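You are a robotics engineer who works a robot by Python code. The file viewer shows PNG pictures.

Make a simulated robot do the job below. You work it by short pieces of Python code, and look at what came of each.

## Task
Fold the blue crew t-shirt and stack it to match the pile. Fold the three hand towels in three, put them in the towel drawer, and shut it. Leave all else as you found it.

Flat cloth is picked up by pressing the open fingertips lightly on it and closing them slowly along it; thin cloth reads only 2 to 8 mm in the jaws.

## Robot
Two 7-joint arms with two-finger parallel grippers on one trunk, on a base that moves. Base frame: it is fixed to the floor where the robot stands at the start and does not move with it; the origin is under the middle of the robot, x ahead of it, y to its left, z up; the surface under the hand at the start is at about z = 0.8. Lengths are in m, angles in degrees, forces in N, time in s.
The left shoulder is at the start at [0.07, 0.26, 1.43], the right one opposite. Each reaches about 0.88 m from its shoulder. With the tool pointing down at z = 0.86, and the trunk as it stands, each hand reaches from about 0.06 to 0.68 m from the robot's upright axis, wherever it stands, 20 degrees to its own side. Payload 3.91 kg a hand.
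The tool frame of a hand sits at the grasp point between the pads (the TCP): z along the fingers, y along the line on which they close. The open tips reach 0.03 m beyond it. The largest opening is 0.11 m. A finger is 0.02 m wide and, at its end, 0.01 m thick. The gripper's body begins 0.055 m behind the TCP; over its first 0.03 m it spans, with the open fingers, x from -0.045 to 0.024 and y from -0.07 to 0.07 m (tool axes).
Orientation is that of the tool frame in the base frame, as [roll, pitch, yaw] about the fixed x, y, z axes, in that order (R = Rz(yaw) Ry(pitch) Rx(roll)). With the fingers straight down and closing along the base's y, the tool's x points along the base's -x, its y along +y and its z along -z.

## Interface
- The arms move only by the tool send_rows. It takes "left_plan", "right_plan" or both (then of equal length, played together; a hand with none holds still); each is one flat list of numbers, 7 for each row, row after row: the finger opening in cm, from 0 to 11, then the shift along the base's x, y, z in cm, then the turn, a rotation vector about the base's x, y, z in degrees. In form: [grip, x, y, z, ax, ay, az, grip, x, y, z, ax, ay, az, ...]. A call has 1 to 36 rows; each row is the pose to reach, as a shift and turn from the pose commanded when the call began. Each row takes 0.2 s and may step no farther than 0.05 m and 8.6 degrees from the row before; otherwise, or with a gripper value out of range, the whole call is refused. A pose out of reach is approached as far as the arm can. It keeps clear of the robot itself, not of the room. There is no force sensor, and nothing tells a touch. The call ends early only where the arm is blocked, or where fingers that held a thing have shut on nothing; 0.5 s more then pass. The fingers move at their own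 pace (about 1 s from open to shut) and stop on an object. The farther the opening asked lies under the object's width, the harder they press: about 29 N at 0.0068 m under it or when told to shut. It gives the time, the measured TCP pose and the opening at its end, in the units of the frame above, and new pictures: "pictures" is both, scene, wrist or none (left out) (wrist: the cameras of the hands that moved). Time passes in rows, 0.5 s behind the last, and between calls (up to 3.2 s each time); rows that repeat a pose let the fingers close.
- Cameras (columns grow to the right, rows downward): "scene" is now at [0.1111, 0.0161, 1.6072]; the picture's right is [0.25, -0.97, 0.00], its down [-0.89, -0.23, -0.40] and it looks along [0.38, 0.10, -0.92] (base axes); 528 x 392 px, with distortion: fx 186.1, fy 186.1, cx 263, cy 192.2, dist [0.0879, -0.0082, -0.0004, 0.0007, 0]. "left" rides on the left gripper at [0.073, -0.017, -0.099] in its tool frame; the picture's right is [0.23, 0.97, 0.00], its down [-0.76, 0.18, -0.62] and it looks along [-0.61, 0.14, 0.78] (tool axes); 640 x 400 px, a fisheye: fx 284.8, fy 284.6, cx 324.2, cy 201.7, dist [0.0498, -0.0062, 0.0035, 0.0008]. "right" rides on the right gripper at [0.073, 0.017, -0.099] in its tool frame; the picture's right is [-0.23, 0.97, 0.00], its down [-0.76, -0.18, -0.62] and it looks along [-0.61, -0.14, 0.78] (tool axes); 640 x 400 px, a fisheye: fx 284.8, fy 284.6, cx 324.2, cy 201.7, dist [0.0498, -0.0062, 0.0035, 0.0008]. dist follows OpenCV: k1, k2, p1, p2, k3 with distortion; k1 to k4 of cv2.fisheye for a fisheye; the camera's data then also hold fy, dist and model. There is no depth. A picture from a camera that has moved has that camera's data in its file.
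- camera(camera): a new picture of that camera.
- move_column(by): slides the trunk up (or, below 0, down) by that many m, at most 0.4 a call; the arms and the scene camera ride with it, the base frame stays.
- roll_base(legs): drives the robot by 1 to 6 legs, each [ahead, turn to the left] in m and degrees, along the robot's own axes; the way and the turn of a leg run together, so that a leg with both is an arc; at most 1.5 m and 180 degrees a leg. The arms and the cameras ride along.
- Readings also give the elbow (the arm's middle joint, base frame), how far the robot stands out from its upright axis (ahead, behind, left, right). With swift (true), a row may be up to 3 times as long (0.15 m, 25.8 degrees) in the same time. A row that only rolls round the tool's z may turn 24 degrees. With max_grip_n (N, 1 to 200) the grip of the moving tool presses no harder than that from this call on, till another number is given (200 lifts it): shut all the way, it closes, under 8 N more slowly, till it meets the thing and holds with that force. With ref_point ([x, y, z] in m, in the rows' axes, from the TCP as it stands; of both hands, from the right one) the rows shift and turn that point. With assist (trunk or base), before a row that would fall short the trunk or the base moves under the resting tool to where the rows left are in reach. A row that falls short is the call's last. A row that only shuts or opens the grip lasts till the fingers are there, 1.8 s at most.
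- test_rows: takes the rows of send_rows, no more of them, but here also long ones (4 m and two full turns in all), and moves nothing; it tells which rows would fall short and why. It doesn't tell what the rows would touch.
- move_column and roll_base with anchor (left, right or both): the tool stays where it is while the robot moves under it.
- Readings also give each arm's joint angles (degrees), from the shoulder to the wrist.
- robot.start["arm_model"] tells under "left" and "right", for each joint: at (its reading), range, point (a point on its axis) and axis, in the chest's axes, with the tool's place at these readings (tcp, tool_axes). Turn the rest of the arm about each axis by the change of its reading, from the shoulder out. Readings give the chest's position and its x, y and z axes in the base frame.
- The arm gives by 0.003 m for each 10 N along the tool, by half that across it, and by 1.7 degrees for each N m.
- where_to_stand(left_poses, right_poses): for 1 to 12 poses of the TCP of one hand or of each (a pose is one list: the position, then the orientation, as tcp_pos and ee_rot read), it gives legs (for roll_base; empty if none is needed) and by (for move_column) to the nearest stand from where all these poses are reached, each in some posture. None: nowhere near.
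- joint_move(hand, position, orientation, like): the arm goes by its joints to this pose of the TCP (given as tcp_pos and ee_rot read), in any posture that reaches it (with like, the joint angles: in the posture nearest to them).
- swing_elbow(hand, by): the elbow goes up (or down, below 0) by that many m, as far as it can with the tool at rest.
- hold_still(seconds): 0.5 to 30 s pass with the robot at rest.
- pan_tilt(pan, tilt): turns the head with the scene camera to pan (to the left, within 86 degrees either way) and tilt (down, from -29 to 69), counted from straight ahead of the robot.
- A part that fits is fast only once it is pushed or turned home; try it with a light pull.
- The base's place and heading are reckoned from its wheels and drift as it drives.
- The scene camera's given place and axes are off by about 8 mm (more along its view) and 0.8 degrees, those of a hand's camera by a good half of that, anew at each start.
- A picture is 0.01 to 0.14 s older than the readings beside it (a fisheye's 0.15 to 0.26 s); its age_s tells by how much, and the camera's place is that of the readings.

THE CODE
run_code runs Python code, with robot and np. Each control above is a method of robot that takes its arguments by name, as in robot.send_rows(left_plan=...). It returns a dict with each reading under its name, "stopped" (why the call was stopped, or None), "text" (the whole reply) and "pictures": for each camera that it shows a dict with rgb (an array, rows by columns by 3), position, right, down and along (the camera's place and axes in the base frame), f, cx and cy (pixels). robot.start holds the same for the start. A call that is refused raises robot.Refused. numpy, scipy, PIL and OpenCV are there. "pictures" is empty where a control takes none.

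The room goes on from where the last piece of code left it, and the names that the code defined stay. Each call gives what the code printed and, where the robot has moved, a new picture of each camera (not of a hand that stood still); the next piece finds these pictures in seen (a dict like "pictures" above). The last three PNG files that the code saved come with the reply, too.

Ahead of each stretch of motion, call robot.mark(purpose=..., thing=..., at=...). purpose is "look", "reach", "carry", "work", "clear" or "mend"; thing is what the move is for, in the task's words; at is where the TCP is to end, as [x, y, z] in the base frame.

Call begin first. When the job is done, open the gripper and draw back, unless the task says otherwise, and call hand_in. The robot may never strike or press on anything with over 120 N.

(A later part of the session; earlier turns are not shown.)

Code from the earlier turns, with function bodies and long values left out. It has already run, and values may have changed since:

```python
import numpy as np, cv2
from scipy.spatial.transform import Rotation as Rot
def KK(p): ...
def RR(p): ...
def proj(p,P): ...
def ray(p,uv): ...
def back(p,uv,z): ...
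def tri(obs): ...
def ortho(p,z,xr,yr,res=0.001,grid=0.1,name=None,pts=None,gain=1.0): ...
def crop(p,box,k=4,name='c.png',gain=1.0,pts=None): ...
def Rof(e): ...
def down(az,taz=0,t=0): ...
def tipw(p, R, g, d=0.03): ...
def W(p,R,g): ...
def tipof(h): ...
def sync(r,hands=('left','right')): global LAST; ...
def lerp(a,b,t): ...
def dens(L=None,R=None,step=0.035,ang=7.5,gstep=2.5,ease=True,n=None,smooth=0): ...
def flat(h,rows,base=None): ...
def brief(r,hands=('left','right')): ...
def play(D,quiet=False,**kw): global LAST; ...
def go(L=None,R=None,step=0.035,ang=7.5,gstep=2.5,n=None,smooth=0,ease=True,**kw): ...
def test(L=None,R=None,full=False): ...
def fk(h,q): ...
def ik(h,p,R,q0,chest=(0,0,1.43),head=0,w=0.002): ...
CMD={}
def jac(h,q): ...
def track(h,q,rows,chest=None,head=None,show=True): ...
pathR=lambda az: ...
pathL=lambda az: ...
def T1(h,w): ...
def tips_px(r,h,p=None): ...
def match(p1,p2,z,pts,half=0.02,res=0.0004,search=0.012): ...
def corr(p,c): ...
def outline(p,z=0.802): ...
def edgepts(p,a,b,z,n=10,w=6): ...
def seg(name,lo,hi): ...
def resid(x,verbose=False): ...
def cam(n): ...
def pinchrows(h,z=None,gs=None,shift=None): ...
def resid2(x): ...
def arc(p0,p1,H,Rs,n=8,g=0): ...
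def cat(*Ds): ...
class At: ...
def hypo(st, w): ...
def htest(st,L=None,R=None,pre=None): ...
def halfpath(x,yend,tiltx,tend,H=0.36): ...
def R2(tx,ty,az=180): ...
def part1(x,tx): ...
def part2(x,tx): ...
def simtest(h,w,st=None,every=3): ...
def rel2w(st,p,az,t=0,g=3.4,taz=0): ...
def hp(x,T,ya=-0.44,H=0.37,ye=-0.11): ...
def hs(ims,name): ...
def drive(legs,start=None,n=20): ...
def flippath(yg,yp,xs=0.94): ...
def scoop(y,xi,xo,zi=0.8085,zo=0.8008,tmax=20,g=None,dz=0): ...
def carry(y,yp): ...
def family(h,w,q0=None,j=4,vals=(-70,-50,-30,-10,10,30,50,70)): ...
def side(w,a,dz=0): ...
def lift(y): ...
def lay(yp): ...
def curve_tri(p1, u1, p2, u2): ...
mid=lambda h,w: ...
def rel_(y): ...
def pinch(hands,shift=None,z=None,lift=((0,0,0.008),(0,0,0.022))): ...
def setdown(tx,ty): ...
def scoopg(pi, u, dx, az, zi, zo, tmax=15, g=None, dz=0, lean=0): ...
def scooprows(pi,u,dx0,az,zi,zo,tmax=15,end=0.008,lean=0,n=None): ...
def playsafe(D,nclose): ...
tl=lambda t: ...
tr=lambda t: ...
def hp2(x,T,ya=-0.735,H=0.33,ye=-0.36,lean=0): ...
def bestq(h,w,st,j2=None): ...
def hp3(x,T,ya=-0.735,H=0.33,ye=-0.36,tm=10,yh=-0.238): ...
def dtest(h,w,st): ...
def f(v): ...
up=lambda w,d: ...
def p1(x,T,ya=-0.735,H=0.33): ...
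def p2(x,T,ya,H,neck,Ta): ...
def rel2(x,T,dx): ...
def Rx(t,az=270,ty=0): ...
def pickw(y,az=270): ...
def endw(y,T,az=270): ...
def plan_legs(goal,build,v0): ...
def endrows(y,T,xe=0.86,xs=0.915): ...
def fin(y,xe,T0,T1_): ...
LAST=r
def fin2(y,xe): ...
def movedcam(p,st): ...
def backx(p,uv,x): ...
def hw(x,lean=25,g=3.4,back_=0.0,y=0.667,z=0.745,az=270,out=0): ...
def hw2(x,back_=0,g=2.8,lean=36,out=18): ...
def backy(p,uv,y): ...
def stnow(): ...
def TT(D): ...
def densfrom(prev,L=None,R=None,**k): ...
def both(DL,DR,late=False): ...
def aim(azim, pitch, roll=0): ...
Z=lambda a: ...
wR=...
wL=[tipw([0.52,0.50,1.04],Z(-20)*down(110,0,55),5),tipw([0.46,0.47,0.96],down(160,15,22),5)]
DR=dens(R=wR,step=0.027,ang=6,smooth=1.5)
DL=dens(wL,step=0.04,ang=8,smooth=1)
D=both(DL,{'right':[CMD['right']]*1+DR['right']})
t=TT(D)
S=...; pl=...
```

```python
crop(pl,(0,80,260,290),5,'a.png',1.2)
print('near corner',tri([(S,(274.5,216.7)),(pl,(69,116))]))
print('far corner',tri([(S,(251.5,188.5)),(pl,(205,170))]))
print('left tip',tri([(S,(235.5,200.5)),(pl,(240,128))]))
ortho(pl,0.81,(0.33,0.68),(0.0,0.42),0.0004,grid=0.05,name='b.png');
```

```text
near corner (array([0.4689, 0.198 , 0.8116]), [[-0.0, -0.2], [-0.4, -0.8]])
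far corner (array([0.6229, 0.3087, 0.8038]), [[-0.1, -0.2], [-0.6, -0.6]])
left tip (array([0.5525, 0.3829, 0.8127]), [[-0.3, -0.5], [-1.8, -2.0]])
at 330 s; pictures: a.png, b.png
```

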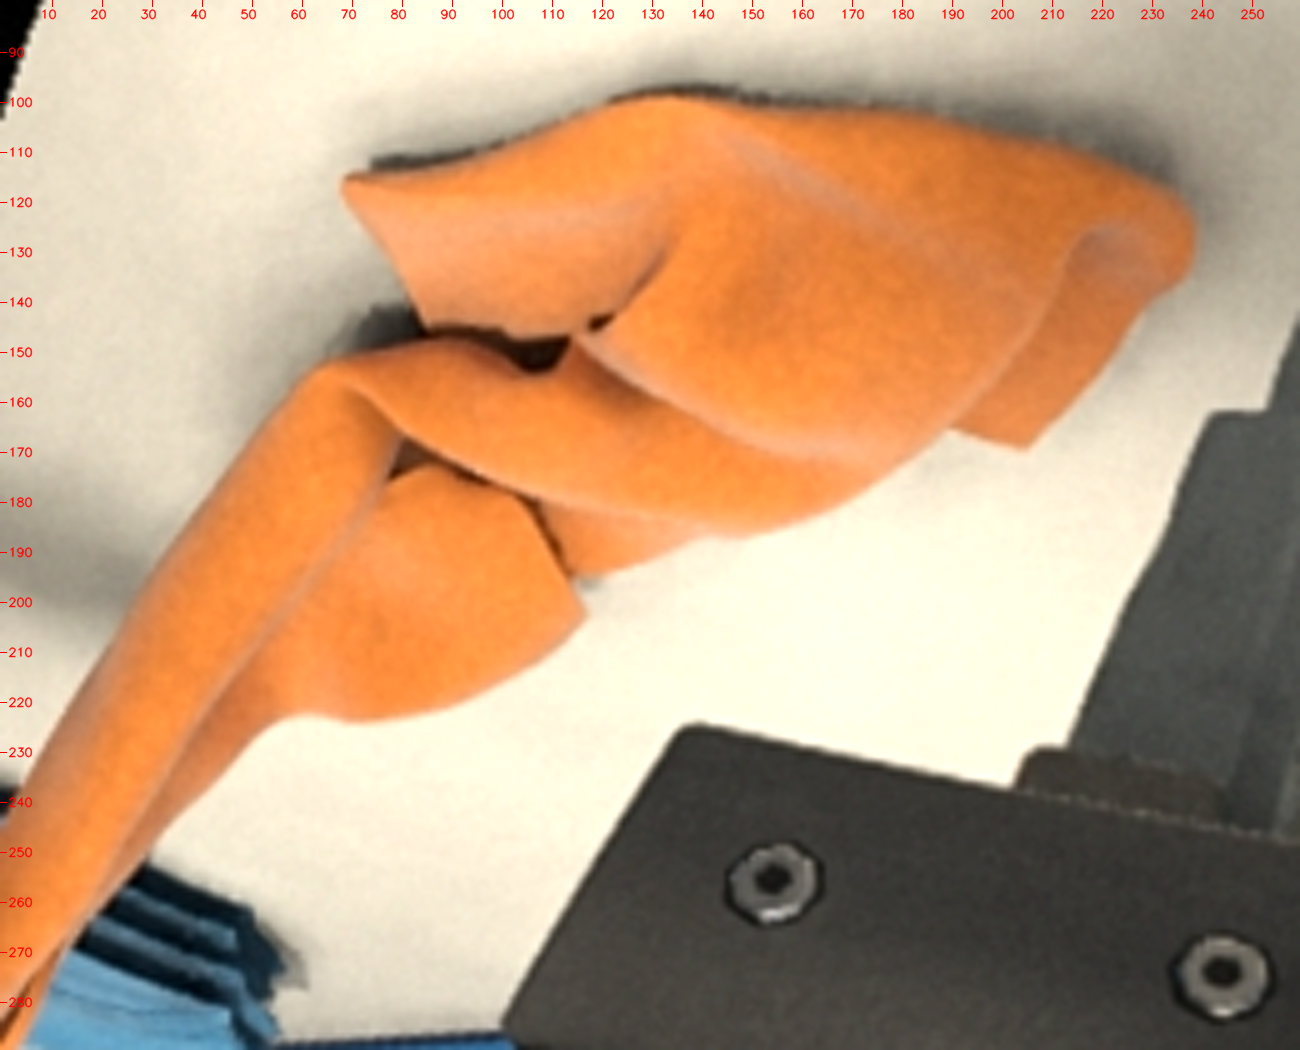

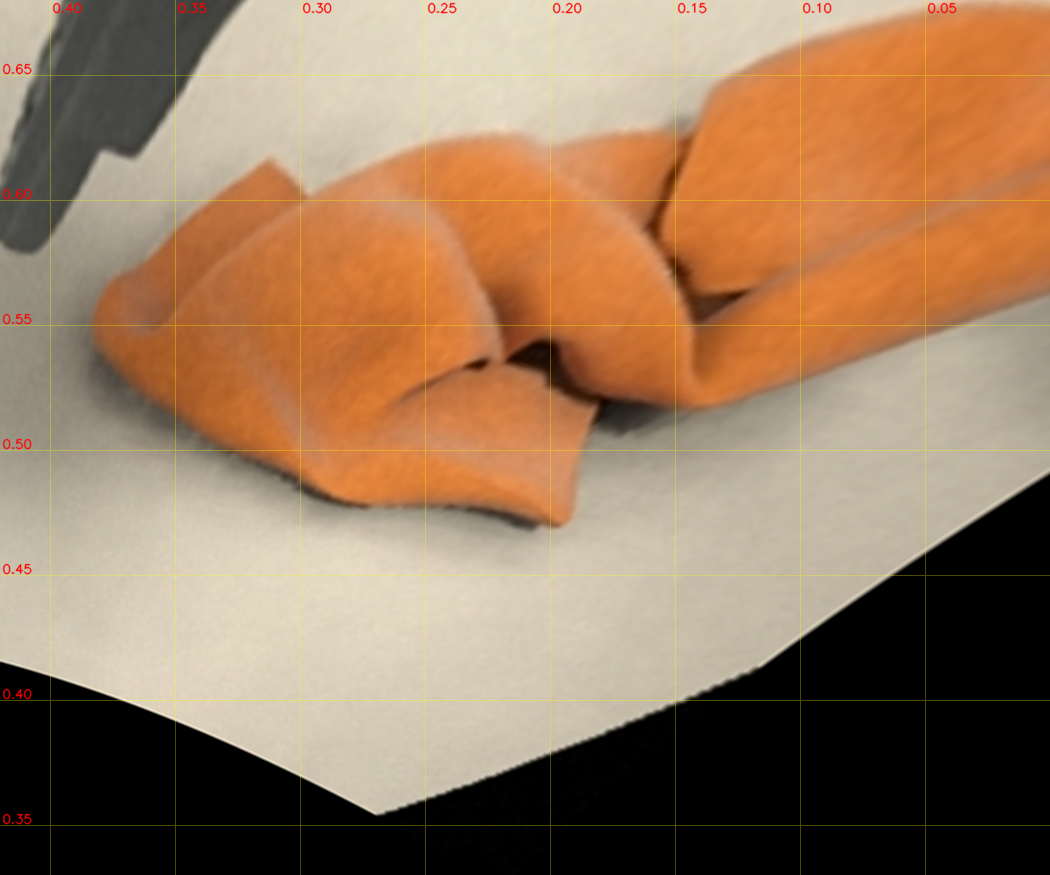

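```python
Dc=np.array([0.469,0.198]); ub=35; e=np.array([np.cos(np.radians(ub)),np.sin(np.radians(ub))])
PI=Dc+0.036*e
pre=scoopg(PI,ub+180,0.052,ub+90,0.8035,0.8002,dz=0.05); dn=scoopg(PI,ub+180,0.052,ub+90,0.8035,0.8002)
sl=scooprows(PI,ub+180,0.052,ub+90,0.8035,0.8004,tmax=10,end=0.005,n=6)
A_=dens([pre,dn],step=0.04,ang=8,smooth=0.7)
D=cat(A_,{'left':sl}); print(TT(D),len(D['left']))
track('left',LAST['left_joint angles'],D['left'][::4]);
```

```text
every row is in reach 20
left [0.451 0.45  0.981] q [  70.   27. -107.  114.  -78.  -47.  157.] elb [0.409 0.65  1.303] err 0.000 0.0
left [0.465 0.312 0.926] q [  66.    7. -106.   88.  -70.  -34.  130.] elb [0.425 0.524 1.27 ] err 0.000 0.0
left [0.476 0.203 0.85 ] q [  59.  -15. -113.   45.  -60.  -15.   98.] elb [0.382 0.377 1.237] err 0.000 0.0
left [0.484 0.208 0.832] q [  57.  -18. -116.   38.  -57.  -14.   95.] elb [0.37  0.364 1.228] err 0.000 0.0
left [0.492 0.214 0.83 ] q [  57.  -18. -117.   37.  -57.  -17.   96.] elb [0.367 0.359 1.227] err 0.000 0.0
at 330 s; pictures: scene
```

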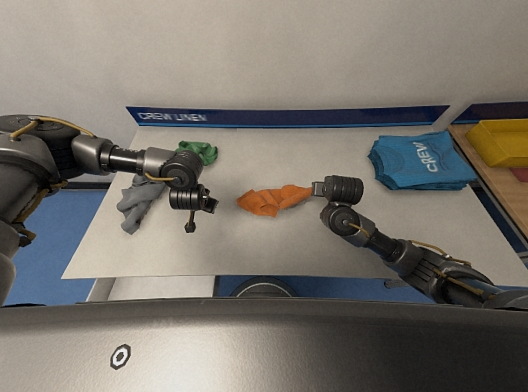

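```python
robot.mark(purpose='reach',thing='second corner of the orange hand towel',at=[float(v) for v in dn[0]])
go(L=[scoopg(PI,ub+180,0.052,ub+90,0.8035,0.8002,dz=0.055)],step=0.04)
pl2=cam('left'); crop(pl2,(160,20,500,260),3,'a.png',1.2,pts=proj(pl2,np.array([[*Dc,0.8116],[*PI,0.804],[*(PI-0.052*e),0.80]])));
```

```text
left tcp [0.4757, 0.2025, 0.887] err_mm [ 0.1 -0.1  0.2] rot [176.1, 0.1, 124.9] aerr 0.3 open 0.053 j [65.7, -13.9, -115.6, 55.9, -62.3, -12.9, 107.8] elb [0.404, 0.388, 1.269]
t 333.6 stopped None base [0.0131, 0.2452, 0.0] chest z 1.4292
at 334 s; pictures: scene, left, a.png
```

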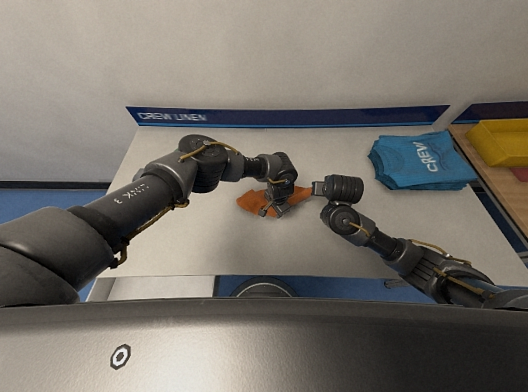

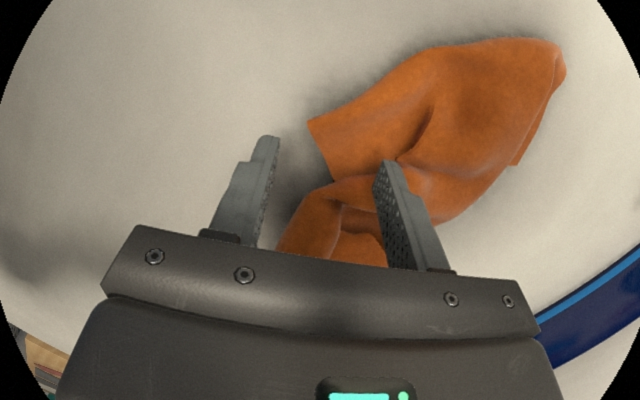

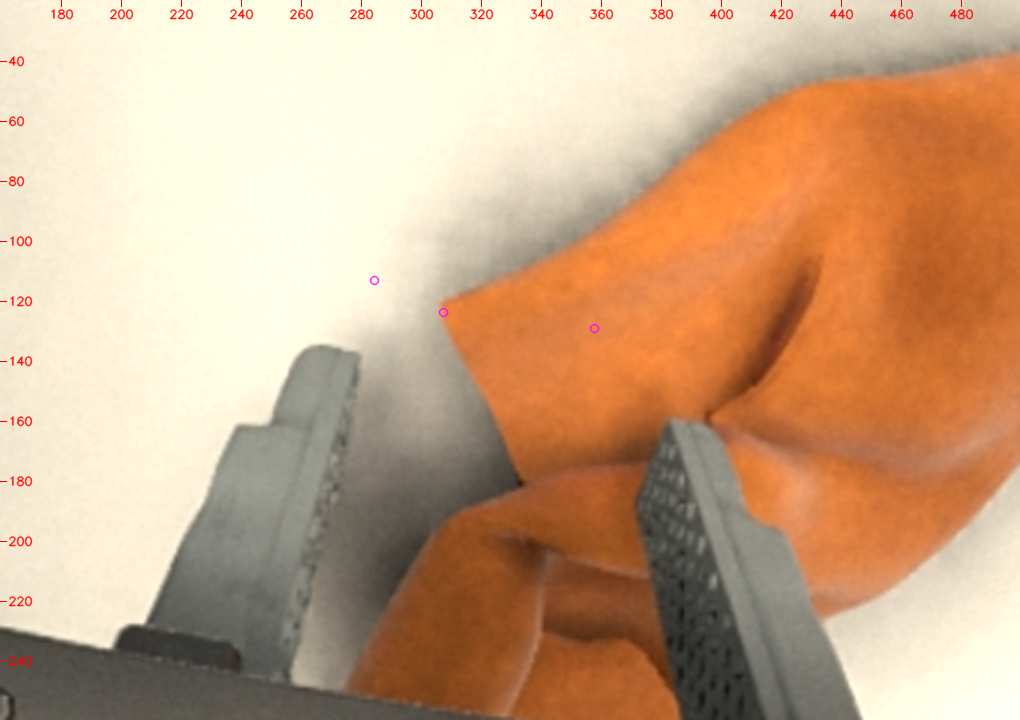

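```python
A_=dens([dn],step=0.025)
B_={'left':sl+[up(sl[-1],(0,0,0.012)),up(sl[-1],(0,0.005,0.035))]}
playsafe(cat(A_,B_),len(A_['left'])+len(sl))
pl2=cam('left'); crop(pl2,(160,20,500,260),3,'a.png',1.2);
```

```text
left tcp [0.4917, 0.2195, 0.8655] err_mm [-0.5  0.3  0.1] rot [169.7, 0.0, 124.9] aerr 0.3 open 0.0066 j [62.0, -14.6, -114.9, 49.7, -62.2, -20.1, 103.0] elb [0.392, 0.384, 1.249]
t 337.3 stopped None base [0.0131, 0.2452, 0.0] chest z 1.4292
at 337 s; pictures: scene, left, a.png
```

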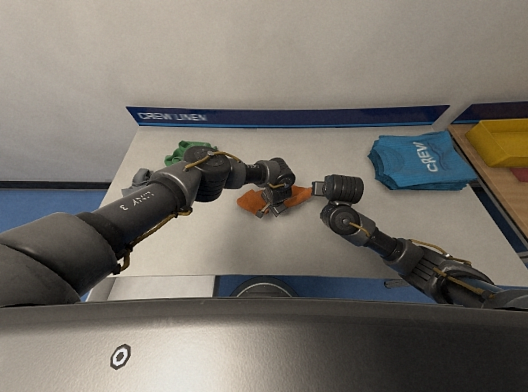

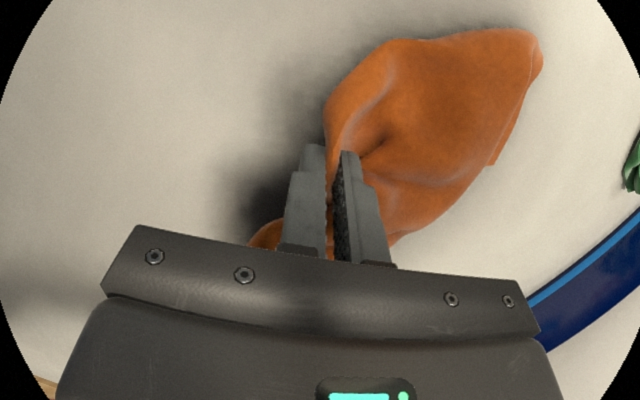

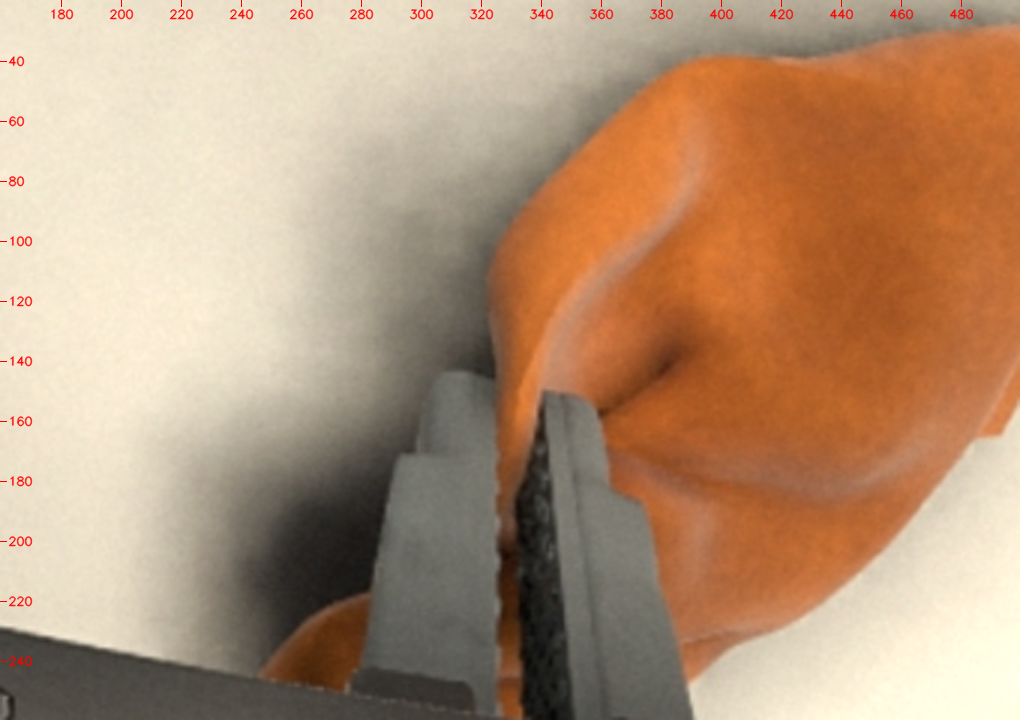

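```python
wL=[tipw([0.52,0.30,0.98],Z(10)*down(90,0,20),0),tipw([0.58,0.44,1.16],Z(-25)*down(90,0,45),0)]
wR=[tipw([0.54,0.035,1.04],Z(0)*down(180,0,38),0),tipw([0.58,0.05,1.16],Z(10)*down(180,0,50),0)]
D=dens(wL,wR,step=0.03,ang=6,smooth=1.5); t=TT(D); print(t,len(D['left']))
if 'every row' in t:
    robot.mark(purpose='work',thing='orange hand towel (spread it)',at=[float(v) for v in wL[-1][0]])
    play(D)
    S=cam('scene'); crop(S,(140,70,390,250),5,'a.png',1.3)
```

```text
every row is in reach 15
left tcp [0.5607, 0.4453, 1.1826] err_mm [-0.1 -3.7  1.4] rot [134.6, 0.6, 64.5] aerr 0.9 open 0.0064 j [95.0, 46.9, -109.9, 125.0, -39.2, -38.6, 36.7] elb [0.36, 0.762, 1.444]
right tcp [0.5565, 0.0497, 1.1796] err_mm [-0.9  3.7  0.3] rot [179.7, 50.2, -169.1] aerr 1.2 open 0.0042 j [28.6, 22.0, -45.9, 128.6, 66.1, -95.1, -23.0] elb [0.273, -0.136, 1.125]
t 341.0 stopped None base [0.0131, 0.2452, 0.0] chest z 1.4298
at 341 s; pictures: scene, right, left, a.png
```

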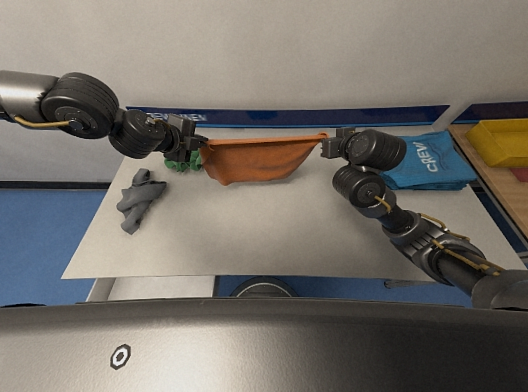

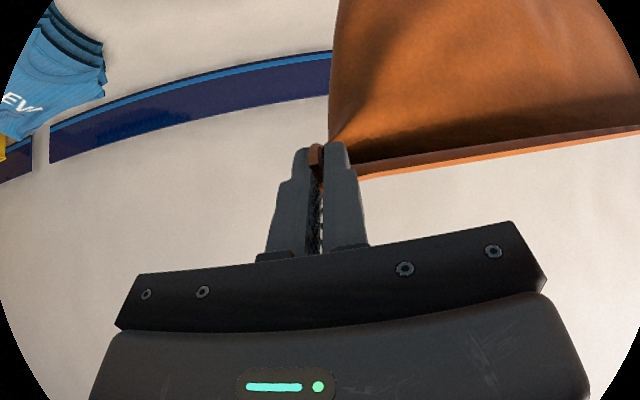

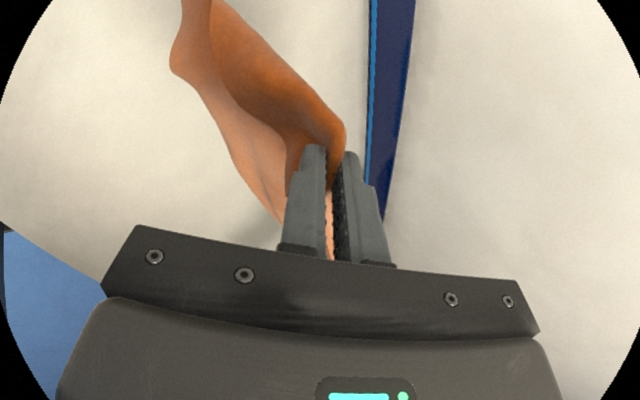

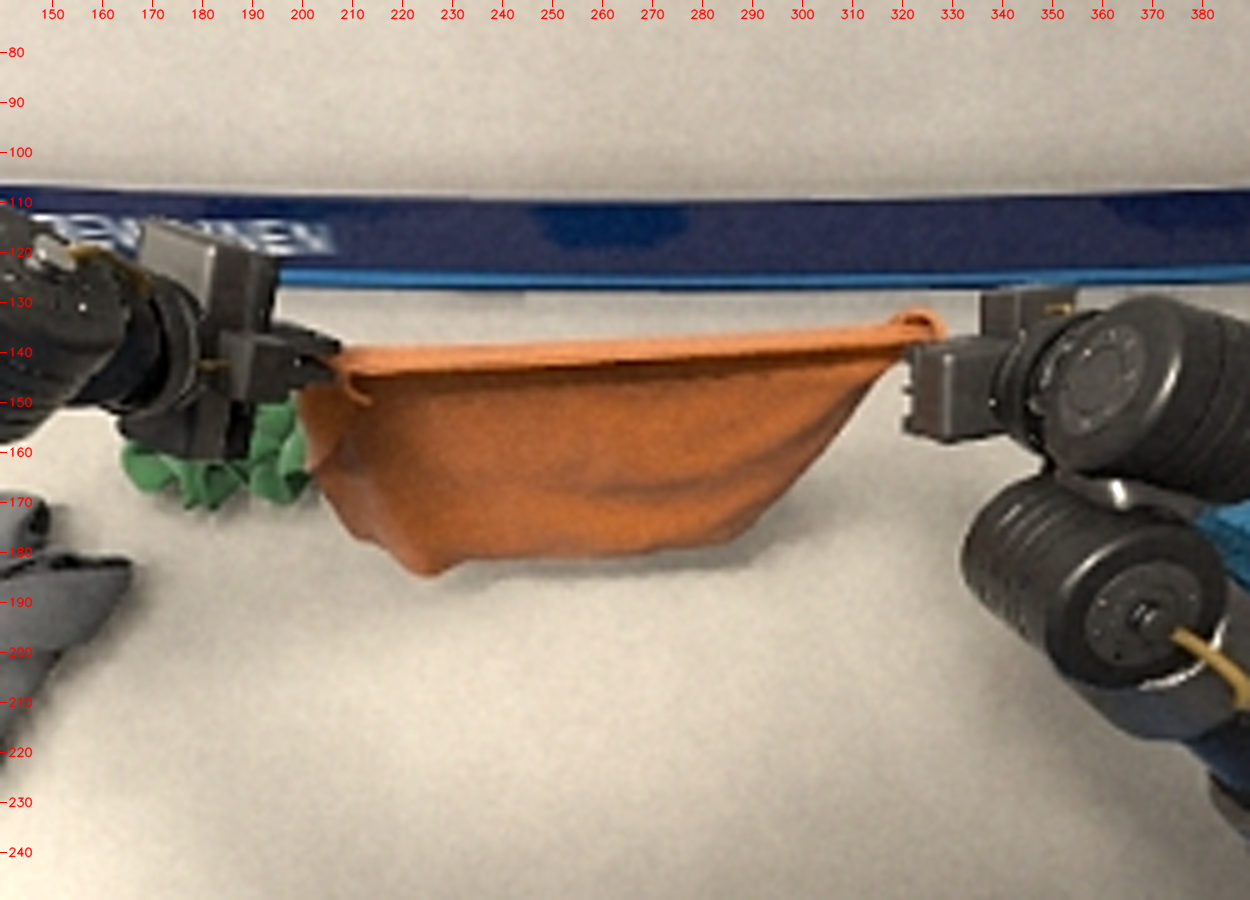

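```python
wl=CMD['left']; wr=CMD['right']
go([(wl[0]+[0,-0.013,0],wl[1],0)],[(wr[0]+[0,0.013,0],wr[1],0)],n=2)
S=cam('scene'); pl=cam('left'); pr=cam('right'); crop(S,(170,110,350,200),7,'a.png',1.4); hs([crop(pl,(150,0,400,270),3,None,1.5),crop(pr,(280,0,480,270),3,None,1.5)],'b.png')
```

```text
left tcp [0.5608, 0.4365, 1.1807] err_mm [ 0.   0.5 -0.5] rot [135.0, 0.2, 65.1] aerr 0.2 open 0.0062 j [95.0, 44.6, -109.9, 124.9, -41.2, -40.1, 39.9] elb [0.37, 0.751, 1.445]
right tcp [0.5572, 0.0585, 1.1795] err_mm [-0.2 -0.5  0.2] rot [-179.9, 50.2, -169.8] aerr 0.2 open 0.004 j [30.3, 23.4, -49.5, 128.2, 62.4, -94.4, -15.2] elb [0.279, -0.143, 1.132]
t 344.9 stopped None base [0.0131, 0.2452, 0.0] chest z 1.4298
at 345 s; pictures: scene, right, left, a.png, b.png
```

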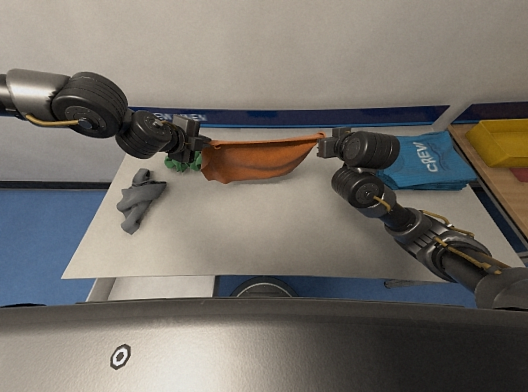

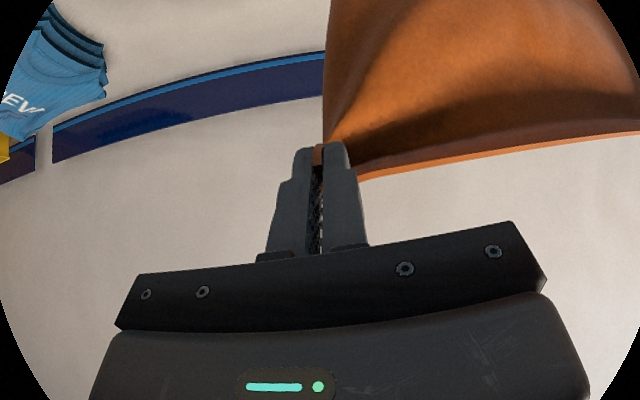

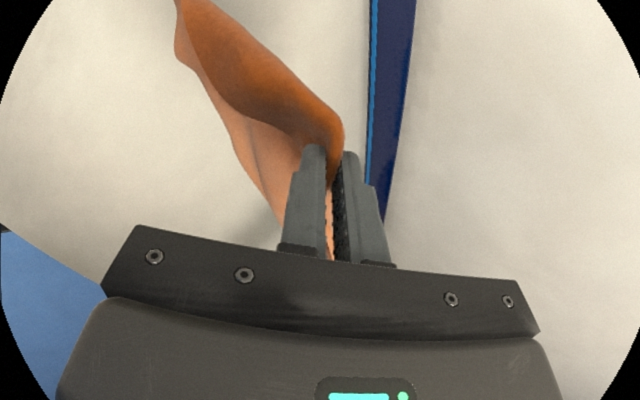

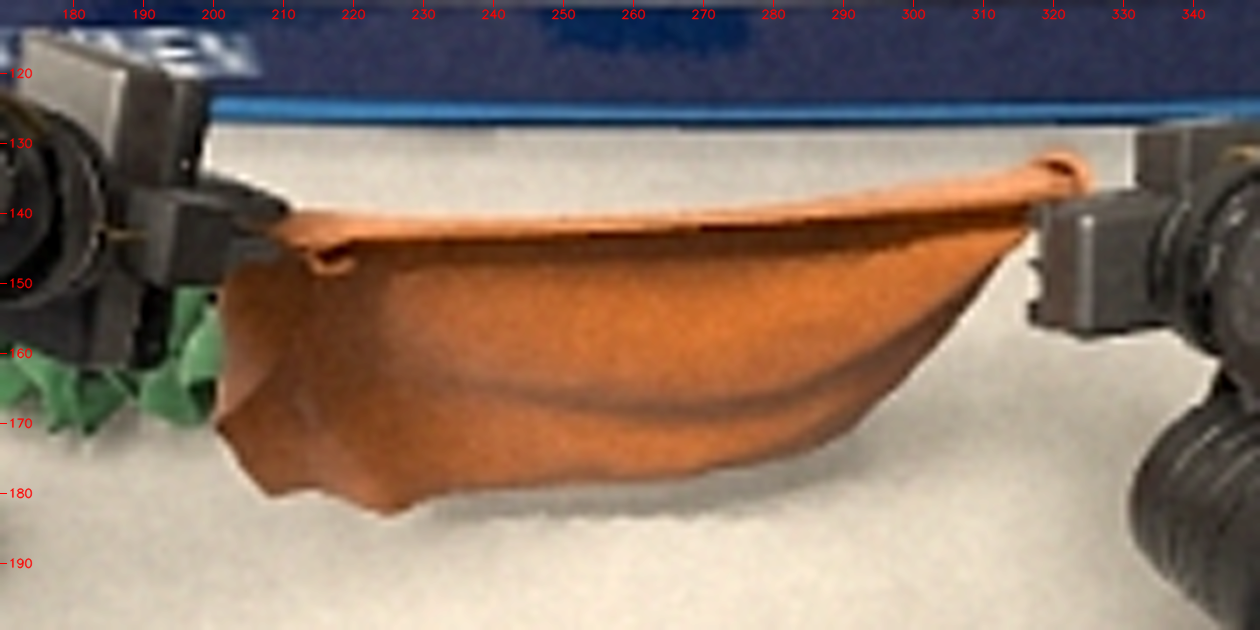

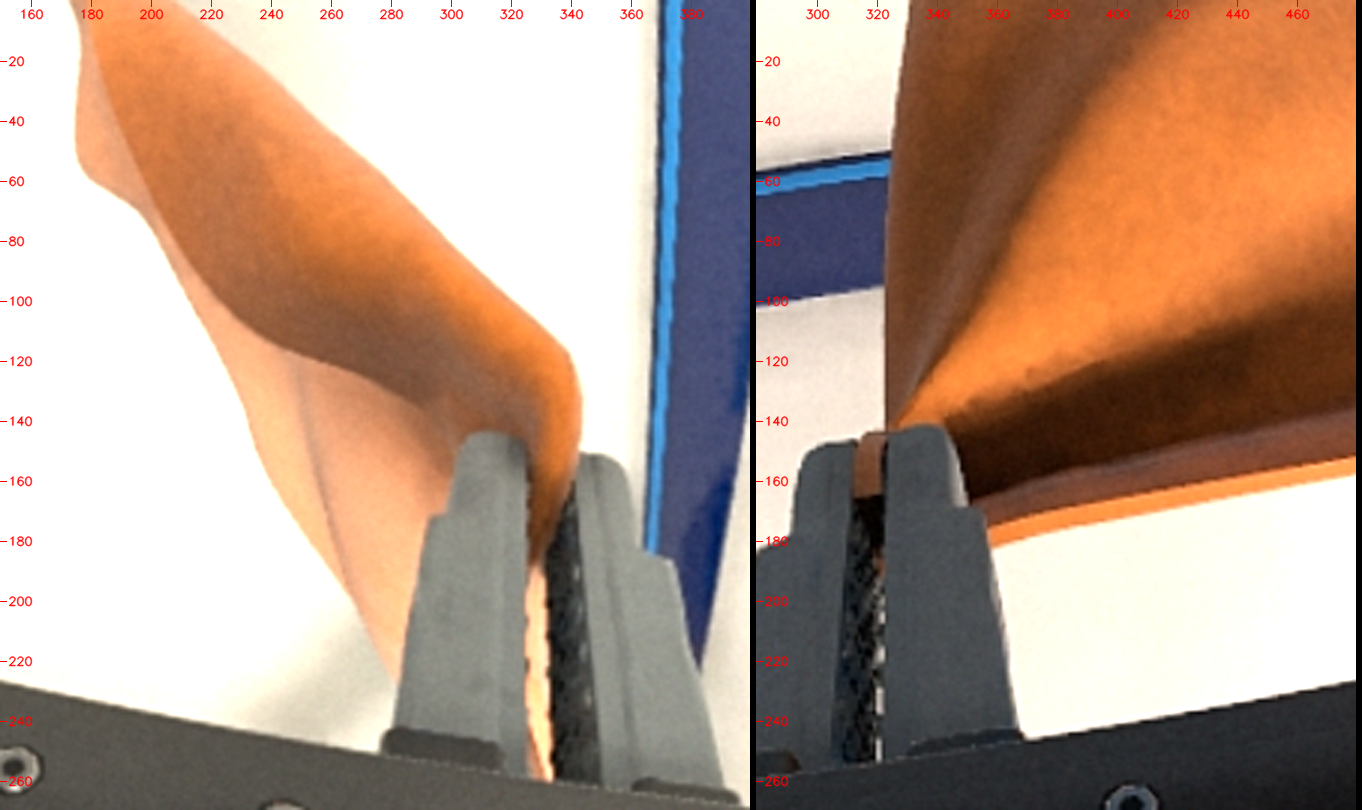

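```python
yl,yr=0.437,0.058
def laydown(y,Rf,xe=0.33): return [tipw([0.66,y,1.13],Rf(0),0),tipw([0.70,y,1.065],Rf(0.1),0),tipw([0.62,y,0.96],Rf(0.35),0),tipw([0.48,y,0.87],Rf(0.7),0),tipw([xe,y,0.822],Rf(1),0)]
wL=laydown(yl,lambda t:Z(-25+5*t)*down(90,0,48-22*t)); wR=laydown(yr,lambda t:Z(10+5*t)*down(180,0,52-24*t))
D=dens(wL,wR,step=0.028,ang=6,smooth=2); t=TT(D); print(t,len(D['left']))
track('left',LAST['left_joint angles'],D['left'][::6]+D['left'][-1:]);track('right',LAST['right_joint angles'],D['right'][::6]+D['right'][-1:]);
if 'every row' in t:
    robot.mark(purpose='work',thing='orange hand towel (lay it flat)',at=[float(v) for v in wL[-1][0]])
    play(D)
    S=cam('scene'); ortho(S,0.805,(0.22,0.8),(-0.1,0.6),0.0007,grid=0.05,name='a.png',gain=1.2)
```

```text
right hand would fall short: row 3, 4, 5, 6, 7, 8, 9, 10, 11, 12, 13, 14, 15, 16, 17, 18, 19, 20, 21, 22, 23 (row 3: the arm would meet the robot's body; short by 0.005 m and 0.0 degrees; another posture of the arm reaches the last pose; with assist the robot looks for a place from which the rows are in reach) 23
left [0.574 0.438 1.176] q [  94.   45. -110.  122.  -39.  -39.   36.] elb [0.37  0.751 1.439] err 0.000 0.0
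left [0.66  0.446 1.072] q [  81.   38. -111.   96.  -20.  -29.   17.] elb [0.39  0.717 1.368] err 0.000 0.0
left [0.556 0.444 0.954] q [  68.   38. -117.  100.  -12.  -40.   14.] elb [0.37  0.715 1.3  ] err 0.000 0.0
left [0.41  0.442 0.878] q [  56.   38. -124.  108.    0.  -54.    8.] elb [0.332 0.717 1.239] err 0.000 0.0
left [0.318 0.441 0.849] q [  48.   36. -131.  112.   17.  -61.   -1.] elb [0.304 0.711 1.202] err 0.000 0.0
right [0.57  0.058 1.174] q [ 29.  19. -45. 125.  66. -93. -25.] elb [ 0.277 -0.118  1.121] err 0.000 0.0
right [0.657 0.054 1.07 ] q [ 21. -23.  15.  99.  14. -69. -45.] elb [0.236 0.125 1.113] err 0.002 0.2
right [0.554 0.054 0.953] q [  4. -23.  17. 101.   1. -64. -38.] elb [0.137 0.124 1.081] err 0.000 0.0
right [0.408 0.054 0.877] q [-15. -23.  16. 108.  -7. -61. -33.] elb [0.017 0.125 1.083] err 0.000 0.0
right [0.316 0.054 0.848] q [-27. -23.  16. 111. -11. -57. -32.] elb [-0.052  0.125  1.103] err 0.000 0.0
at 346 s; pictures: scene
```

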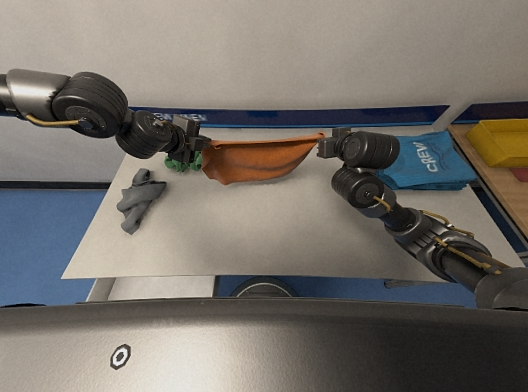

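```python
for y0,y1,l0,l1 in ((0,0,52,28),(-5,0,50,28),(5,5,42,22),(0,5,45,20),(10,10,38,15)):
    wR=laydown(yr,lambda t:Z(y0+(y1-y0)*t)*down(180,0,l0+(l1-l0)*t))
    D=dens(wL,wR,step=0.028,ang=6,smooth=2); t=TT(D); print(y0,y1,l0,l1,t[:120])
    qs=track('right',LAST['right_joint angles'],D['right'],show=False); print('   ',[q.round(0).tolist() for q in qs[6::8]])
```

```text
0 0 52 28 every row is in reach
    [[19.0, -10.0, -8.0, 98.0, 33.0, -65.0, -28.0], [-4.0, -13.0, -5.0, 103.0, 25.0, -58.0, -26.0], [-29.0, -13.0, -6.0, 111.0, 19.0, -52.0, -23.0]]
-5 0 50 28 every row is in reach
    [[22.0, 0.0, -24.0, 96.0, 40.0, -70.0, -13.0], [-2.0, -0.0, -20.0, 102.0, 31.0, -62.0, -11.0], [-26.0, 3.0, -22.0, 110.0, 29.0, -54.0, -8.0]]
5 5 42 22 every row is in reach
    [[27.0, -13.0, -5.0, 93.0, 51.0, -76.0, -52.0], [2.0, -21.0, 3.0, 101.0, 38.0, -67.0, -53.0], [-25.0, -23.0, 5.0, 111.0, 20.0, -60.0, -43.0]]
0 5 45 20 every row is in reach
    [[24.0, -9.0, -12.0, 94.0, 46.0, -74.0, -37.0], [1.0, -13.0, -6.0, 101.0, 37.0, -68.0, -38.0], [-25.0, -15.0, -4.0, 111.0, 28.0, -64.0, -38.0]]
10 10 38 15 every row is in reach
    [[31.0, -12.0, -6.0, 89.0, 59.0, -82.0, -62.0], [7.0, -17.0, -1.0, 98.0, 54.0, -74.0, -66.0], [-19.0, -23.0, 1.0, 110.0, 45.0, -68.0, -67.0]]
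at 346 s; pictures: scene
```

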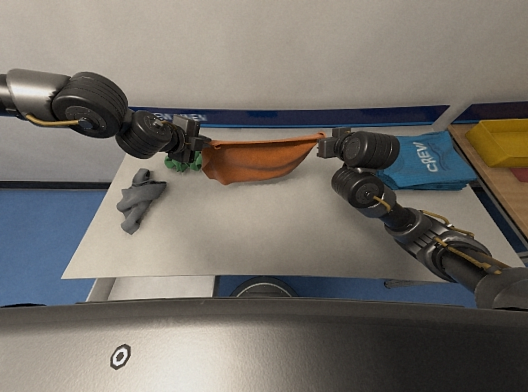

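```python
wR=laydown(yr,lambda t:Z(-4+3*t)*down(180,0,49-24*t))
D=dens(wL,wR,step=0.028,ang=6,smooth=2); t=TT(D); print(t)
if 'every row' in t:
    robot.mark(purpose='work',thing='orange hand towel (lay it flat)',at=[float(v) for v in wL[-1][0]])
    play(D)
    S=cam('scene'); ortho(S,0.805,(0.22,0.8),(-0.1,0.6),0.0007,grid=0.05,name='a.png',gain=1.2)
```

```text
every row is in reach
left tcp [0.3191, 0.4389, 0.8493] err_mm [ 1.5 -2.6  0.3] rot [153.4, 0.2, 69.7] aerr 0.7 open 0.0064 j [43.6, 38.5, -124.8, 111.6, 17.5, -60.3, -7.9] elb [0.282, 0.722, 1.191]
right tcp [0.3172, 0.061, 0.8495] err_mm [-0.1  2.8  0.3] rot [179.8, 25.0, 179.3] aerr 0.4 open 0.004 j [-25.7, -1.4, -19.3, 110.8, 31.0, -58.1, -14.9] elb [-0.056, 0.004, 1.076]
t 351.3 stopped None base [0.0131, 0.2452, 0.0] chest z 1.429
at 351 s; pictures: scene, right, left, a.png
```

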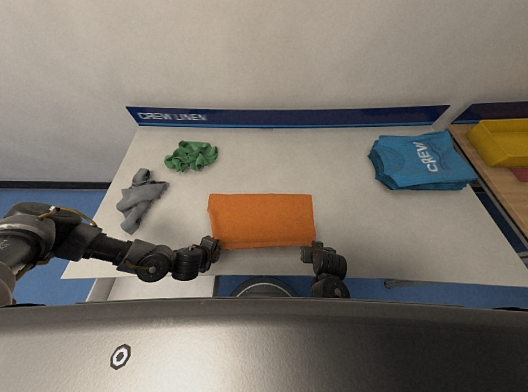

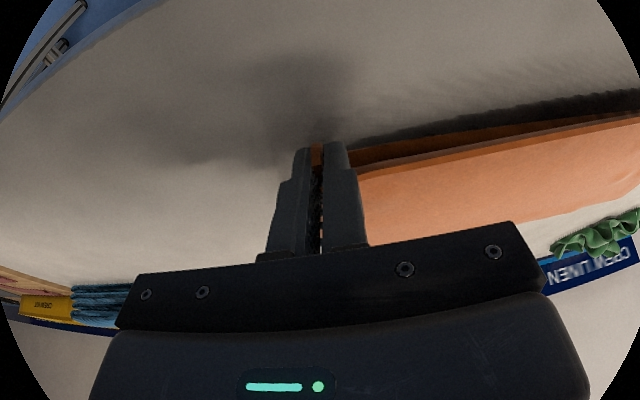

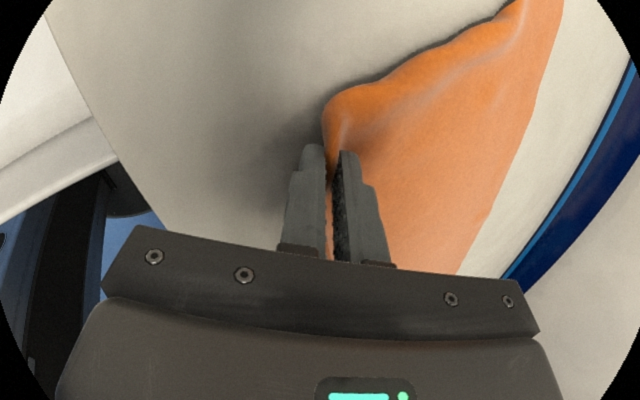

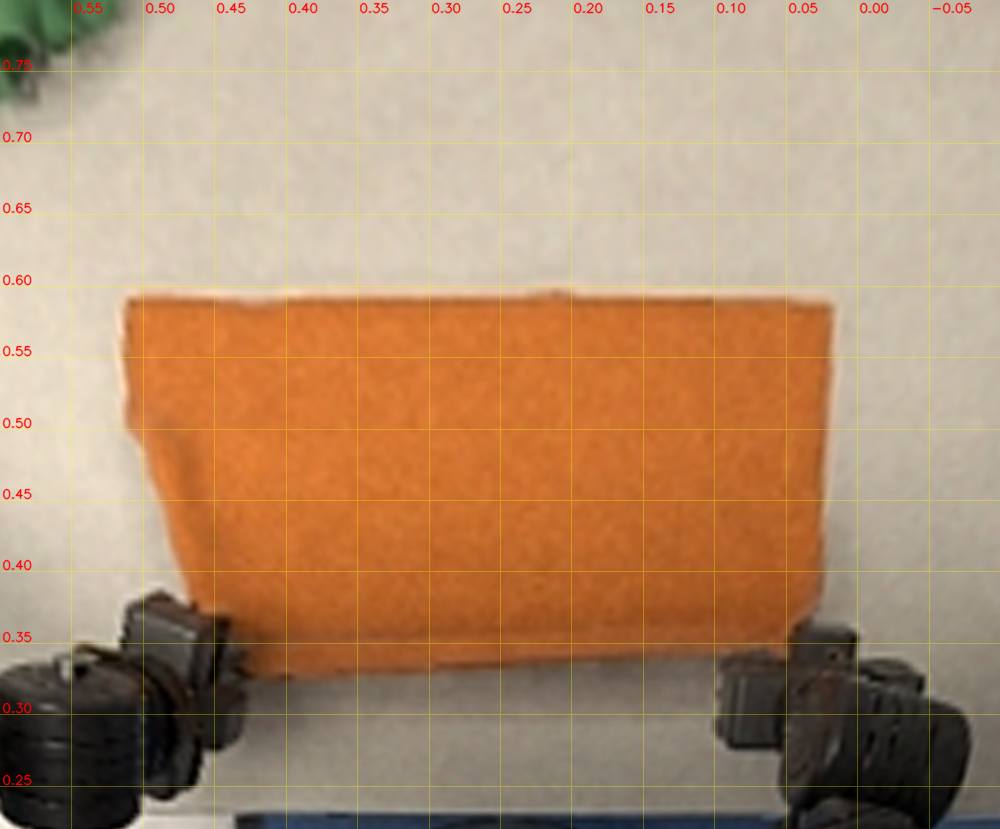

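```python
wl=CMD['left']; wr=CMD['right']
wL=[(wl[0]+[0,-0.004,-0.006],wl[1],0),(wl[0]+[-0.004,0.002,-0.006],wl[1],3.5),(wl[0]+[-0.025,0.035,0.0],wl[1],4.5),tipw([0.34,0.50,0.895],down(90,0,20),4.5)]
wR=[(wr[0]+[0,0.004,-0.006],wr[1],0),(wr[0]+[-0.004,-0.002,-0.006],wr[1],3.5),(wr[0]+[-0.025,-0.03,0.0],wr[1],4.5),tipw([0.34,0.02,0.895],down(180,0,18),4.5)]
D=dens(wL,wR,step=0.025,ang=7,gstep=1.4); t=TT(D); print(t,len(D['left']))
if 'every row' in t:
    robot.mark(purpose='clear',thing='orange hand towel',at=[float(v) for v in wL[-1][0]])
    play(D)
    S=cam('scene'); pl=cam('left'); pr=cam('right'); ortho(S,0.805,(0.22,0.8),(-0.1,0.6),0.0007,grid=0.05,name='a.png',gain=1.2)
```

```text
every row is in reach 9
left tcp [0.3297, 0.4997, 0.923] err_mm [-0.  -0.3 -0.2] rot [160.0, 0.0, 89.8] aerr 0.2 open 0.0446 j [47.8, 45.5, -102.3, 124.7, -53.4, -66.4, 59.8] elb [0.288, 0.755, 1.232]
right tcp [0.3305, 0.0193, 0.9238] err_mm [-0.2 -0.7  0.3] rot [179.9, 17.8, -179.9] aerr 0.3 open 0.045 j [-2.4, 28.9, -57.3, 123.7, 69.8, -87.2, -7.9] elb [0.085, -0.175, 1.085]
t 354.7 stopped None base [0.0131, 0.2452, 0.0] chest z 1.4292
at 355 s; pictures: scene, right, left, a.png
```

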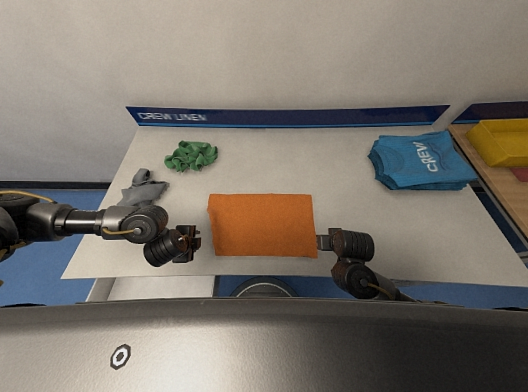

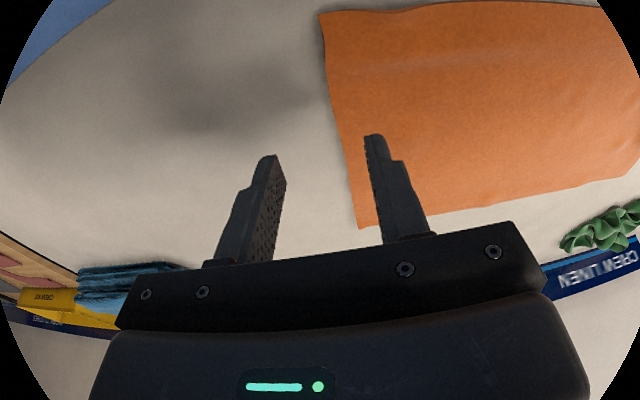

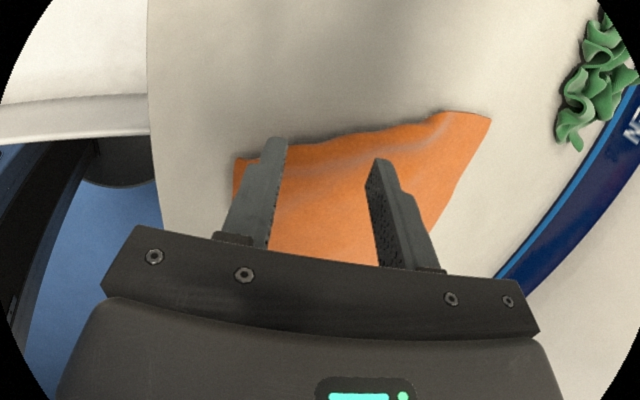

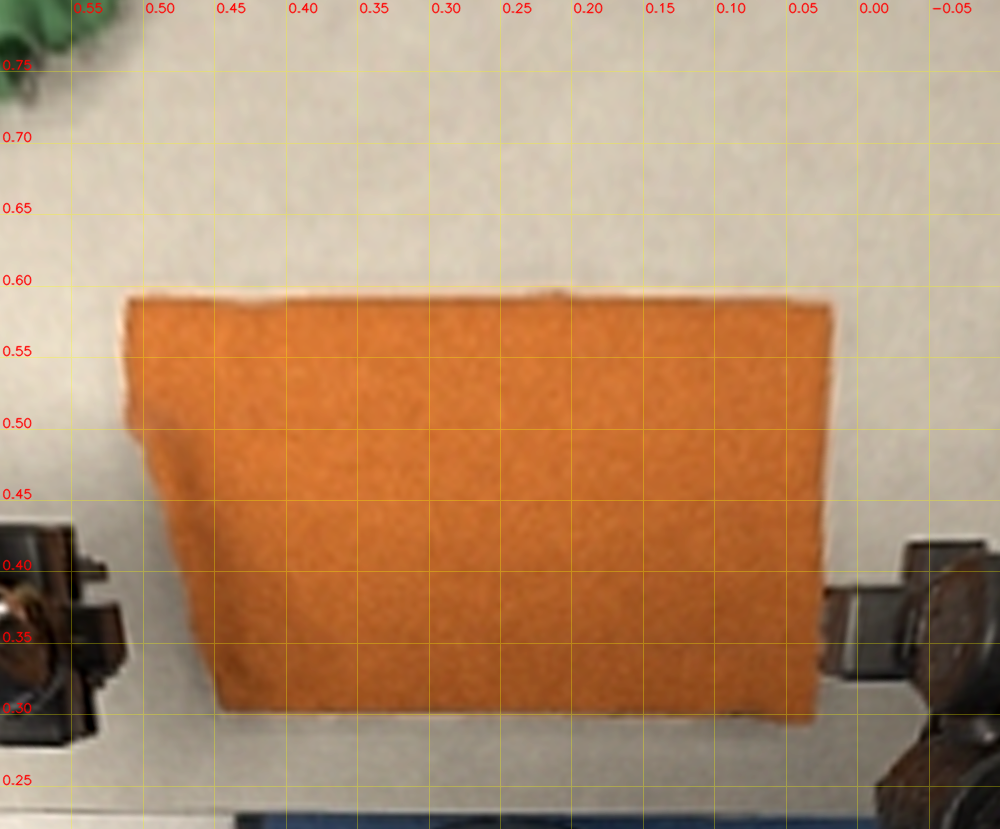

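```python
hs([ortho(pr,0.803,(0.26,0.62),(-0.05,0.25),0.0006,grid=0.05,gain=1.3),ortho(pl,0.803,(0.26,0.62),(0.3,0.6),0.0006,grid=0.05,gain=1.1)],'a.png')
def escoop(x,ye,sgn,az,depth=0.03,out=0.014,zi=0.8028,zo=0.8002,tmax=8):
    # short edge at y=ye; sgn=+1: the edge faces +y
    P=(x,ye-sgn*depth); u=90 if sgn>0 else 270; dx=depth+out
    return scoopg(P,u,dx,az,zi,zo,dz=0.03),scoopg(P,u,dx,az,zi,zo),scooprows(P,u,dx,az,zi,zo+0.0002,tmax=tmax,end=0.005,n=5)
pre,dn,sl=escoop(0.442,0.024,-1,180)
def foldarc(x,y0,y1,az,H,t0,t1,z0=0.812,z1=0.822,n=8):
    s=np.sign(y1-y0); return arc([x,y0,z0],[x,y1,z1],H,lambda t:R2(0,s*(t0+(t1-t0)*t),az),n)
w=[pre,dn,sl[-1],tipw([0.442,-0.05,0.815],R2(0,8),0),tipw([0.442,0.0,0.815],R2(0,8),0)]+foldarc(0.442,0.0,0.266,180,0.10,8,0)
print(TT(dens(R=w)))
pre_,dn_,sl_=escoop(0.442,0.41,1,0)
w=[pre_,dn_,sl_[-1],tipw([0.442,0.43,0.815],R2(0,-8,0),0)]+foldarc(0.442,0.43,0.183,0,0.10,8,0)
print(TT(dens(L=w)))
```

```text
right hand would fall short: row 14, 15, 16, 17, 20, 21, 22, 23 (row 14: the arm would meet the robot's body; short by 0.022 m and 1.0 degrees; another posture of the arm reaches the last pose; with assist the robot looks for a place from which the rows are in reach)
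every row is in reach
at 355 s; pictures: scene, a.png
```

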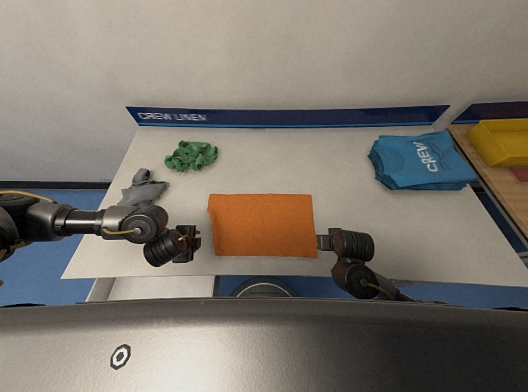

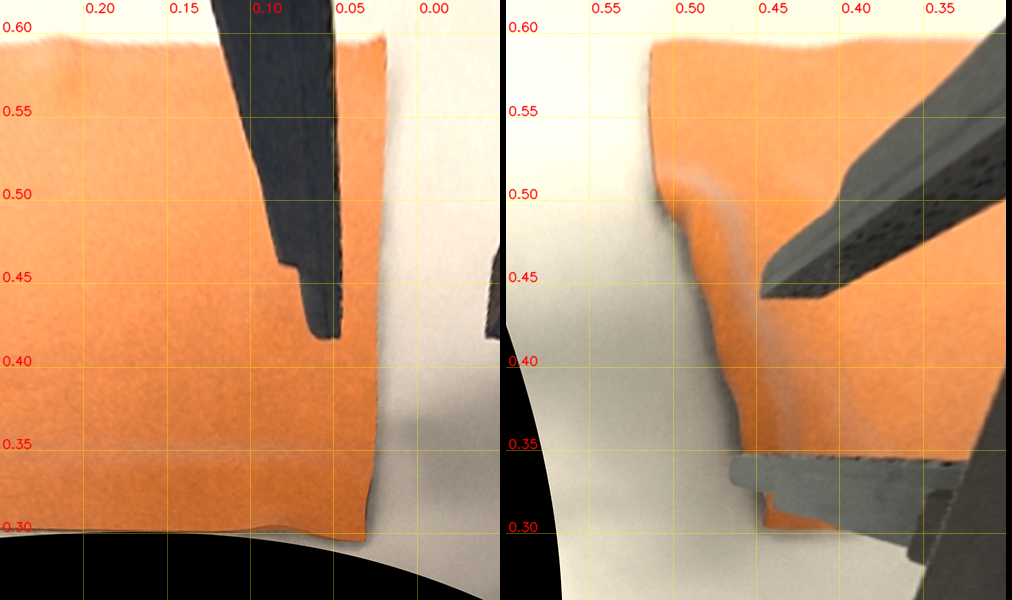

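```python
XC=0.447
pre,dn,sl=escoop(XC,0.023,-1,180,tmax=5)
for t0,t1,tx in ((0,-10,0),(0,-10,10),(-3,-15,5)):
    w=[pre,dn,sl[-1],tipw([XC,-0.06,0.815],R2(tx,0),0),tipw([XC,0.0,0.815],R2(tx,0),0)]+arc([XC,0,0.812],[XC,0.266,0.822],0.10,lambda t:R2(tx,t0+(t1-t0)*t))
    print(t0,t1,tx,TT(dens(R=w))[:150])
A_=dens(R=[pre,dn],step=0.03)
DL=dens([tipw([XC,0.50,0.885],R2(0,-5,0),4.4)],step=0.03,ang=10,n=len(A_['right'])+len(sl))
D={'left':DL['left'],'right':A_['right']+sl+[up(sl[-1],(0,-0.003,0.012))]}; D['left']=D['left']+[D['left'][-1]]
t=TT(D); print(t)
if 'every row' in t:
    robot.mark(purpose='reach',thing='right edge of the orange hand towel',at=[float(v) for v in dn[0]])
    playsafe(D,len(D['right'])-1)
    pr=cam('right'); crop(pr,(200,40,460,260),3,'a.png',1.5)
```

```text
0 -10 0 right hand would fall short: row 21, 22, 23 (row 21: the arm would meet the robot's body; short by 0.023 m and 1.0 degrees; another posture of the arm
0 -10 10 every row is in reach
-3 -15 5 right hand would fall short: row 22, 23 (row 22: the arm would meet the robot's body; short by 0.025 m and 1.0 degrees; the last pose is in reach with
every row is in reach
left tcp [0.4469, 0.5032, 0.9149] err_mm [-0.1  0.6  0. ] rot [175.0, 0.1, 0.0] aerr 0.1 open 0.0446 j [67.1, 37.8, -108.0, 97.2, -55.4, -18.8, -35.2] elb [0.368, 0.715, 1.297]
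right tcp [0.4465, 0.0439, 0.8431] err_mm [-0.5 -1.   0.6] rot [174.9, 0.1, 179.9] aerr 0.2 open 0.003 j [8.1, -6.1, -11.1, 82.4, 57.4, -90.6, -45.3] elb [0.164, 0.032, 1.061]
t 359.3 stopped None base [0.0131, 0.2452, 0.0] chest z 1.4287
at 359 s; pictures: scene, right, left, a.png
```

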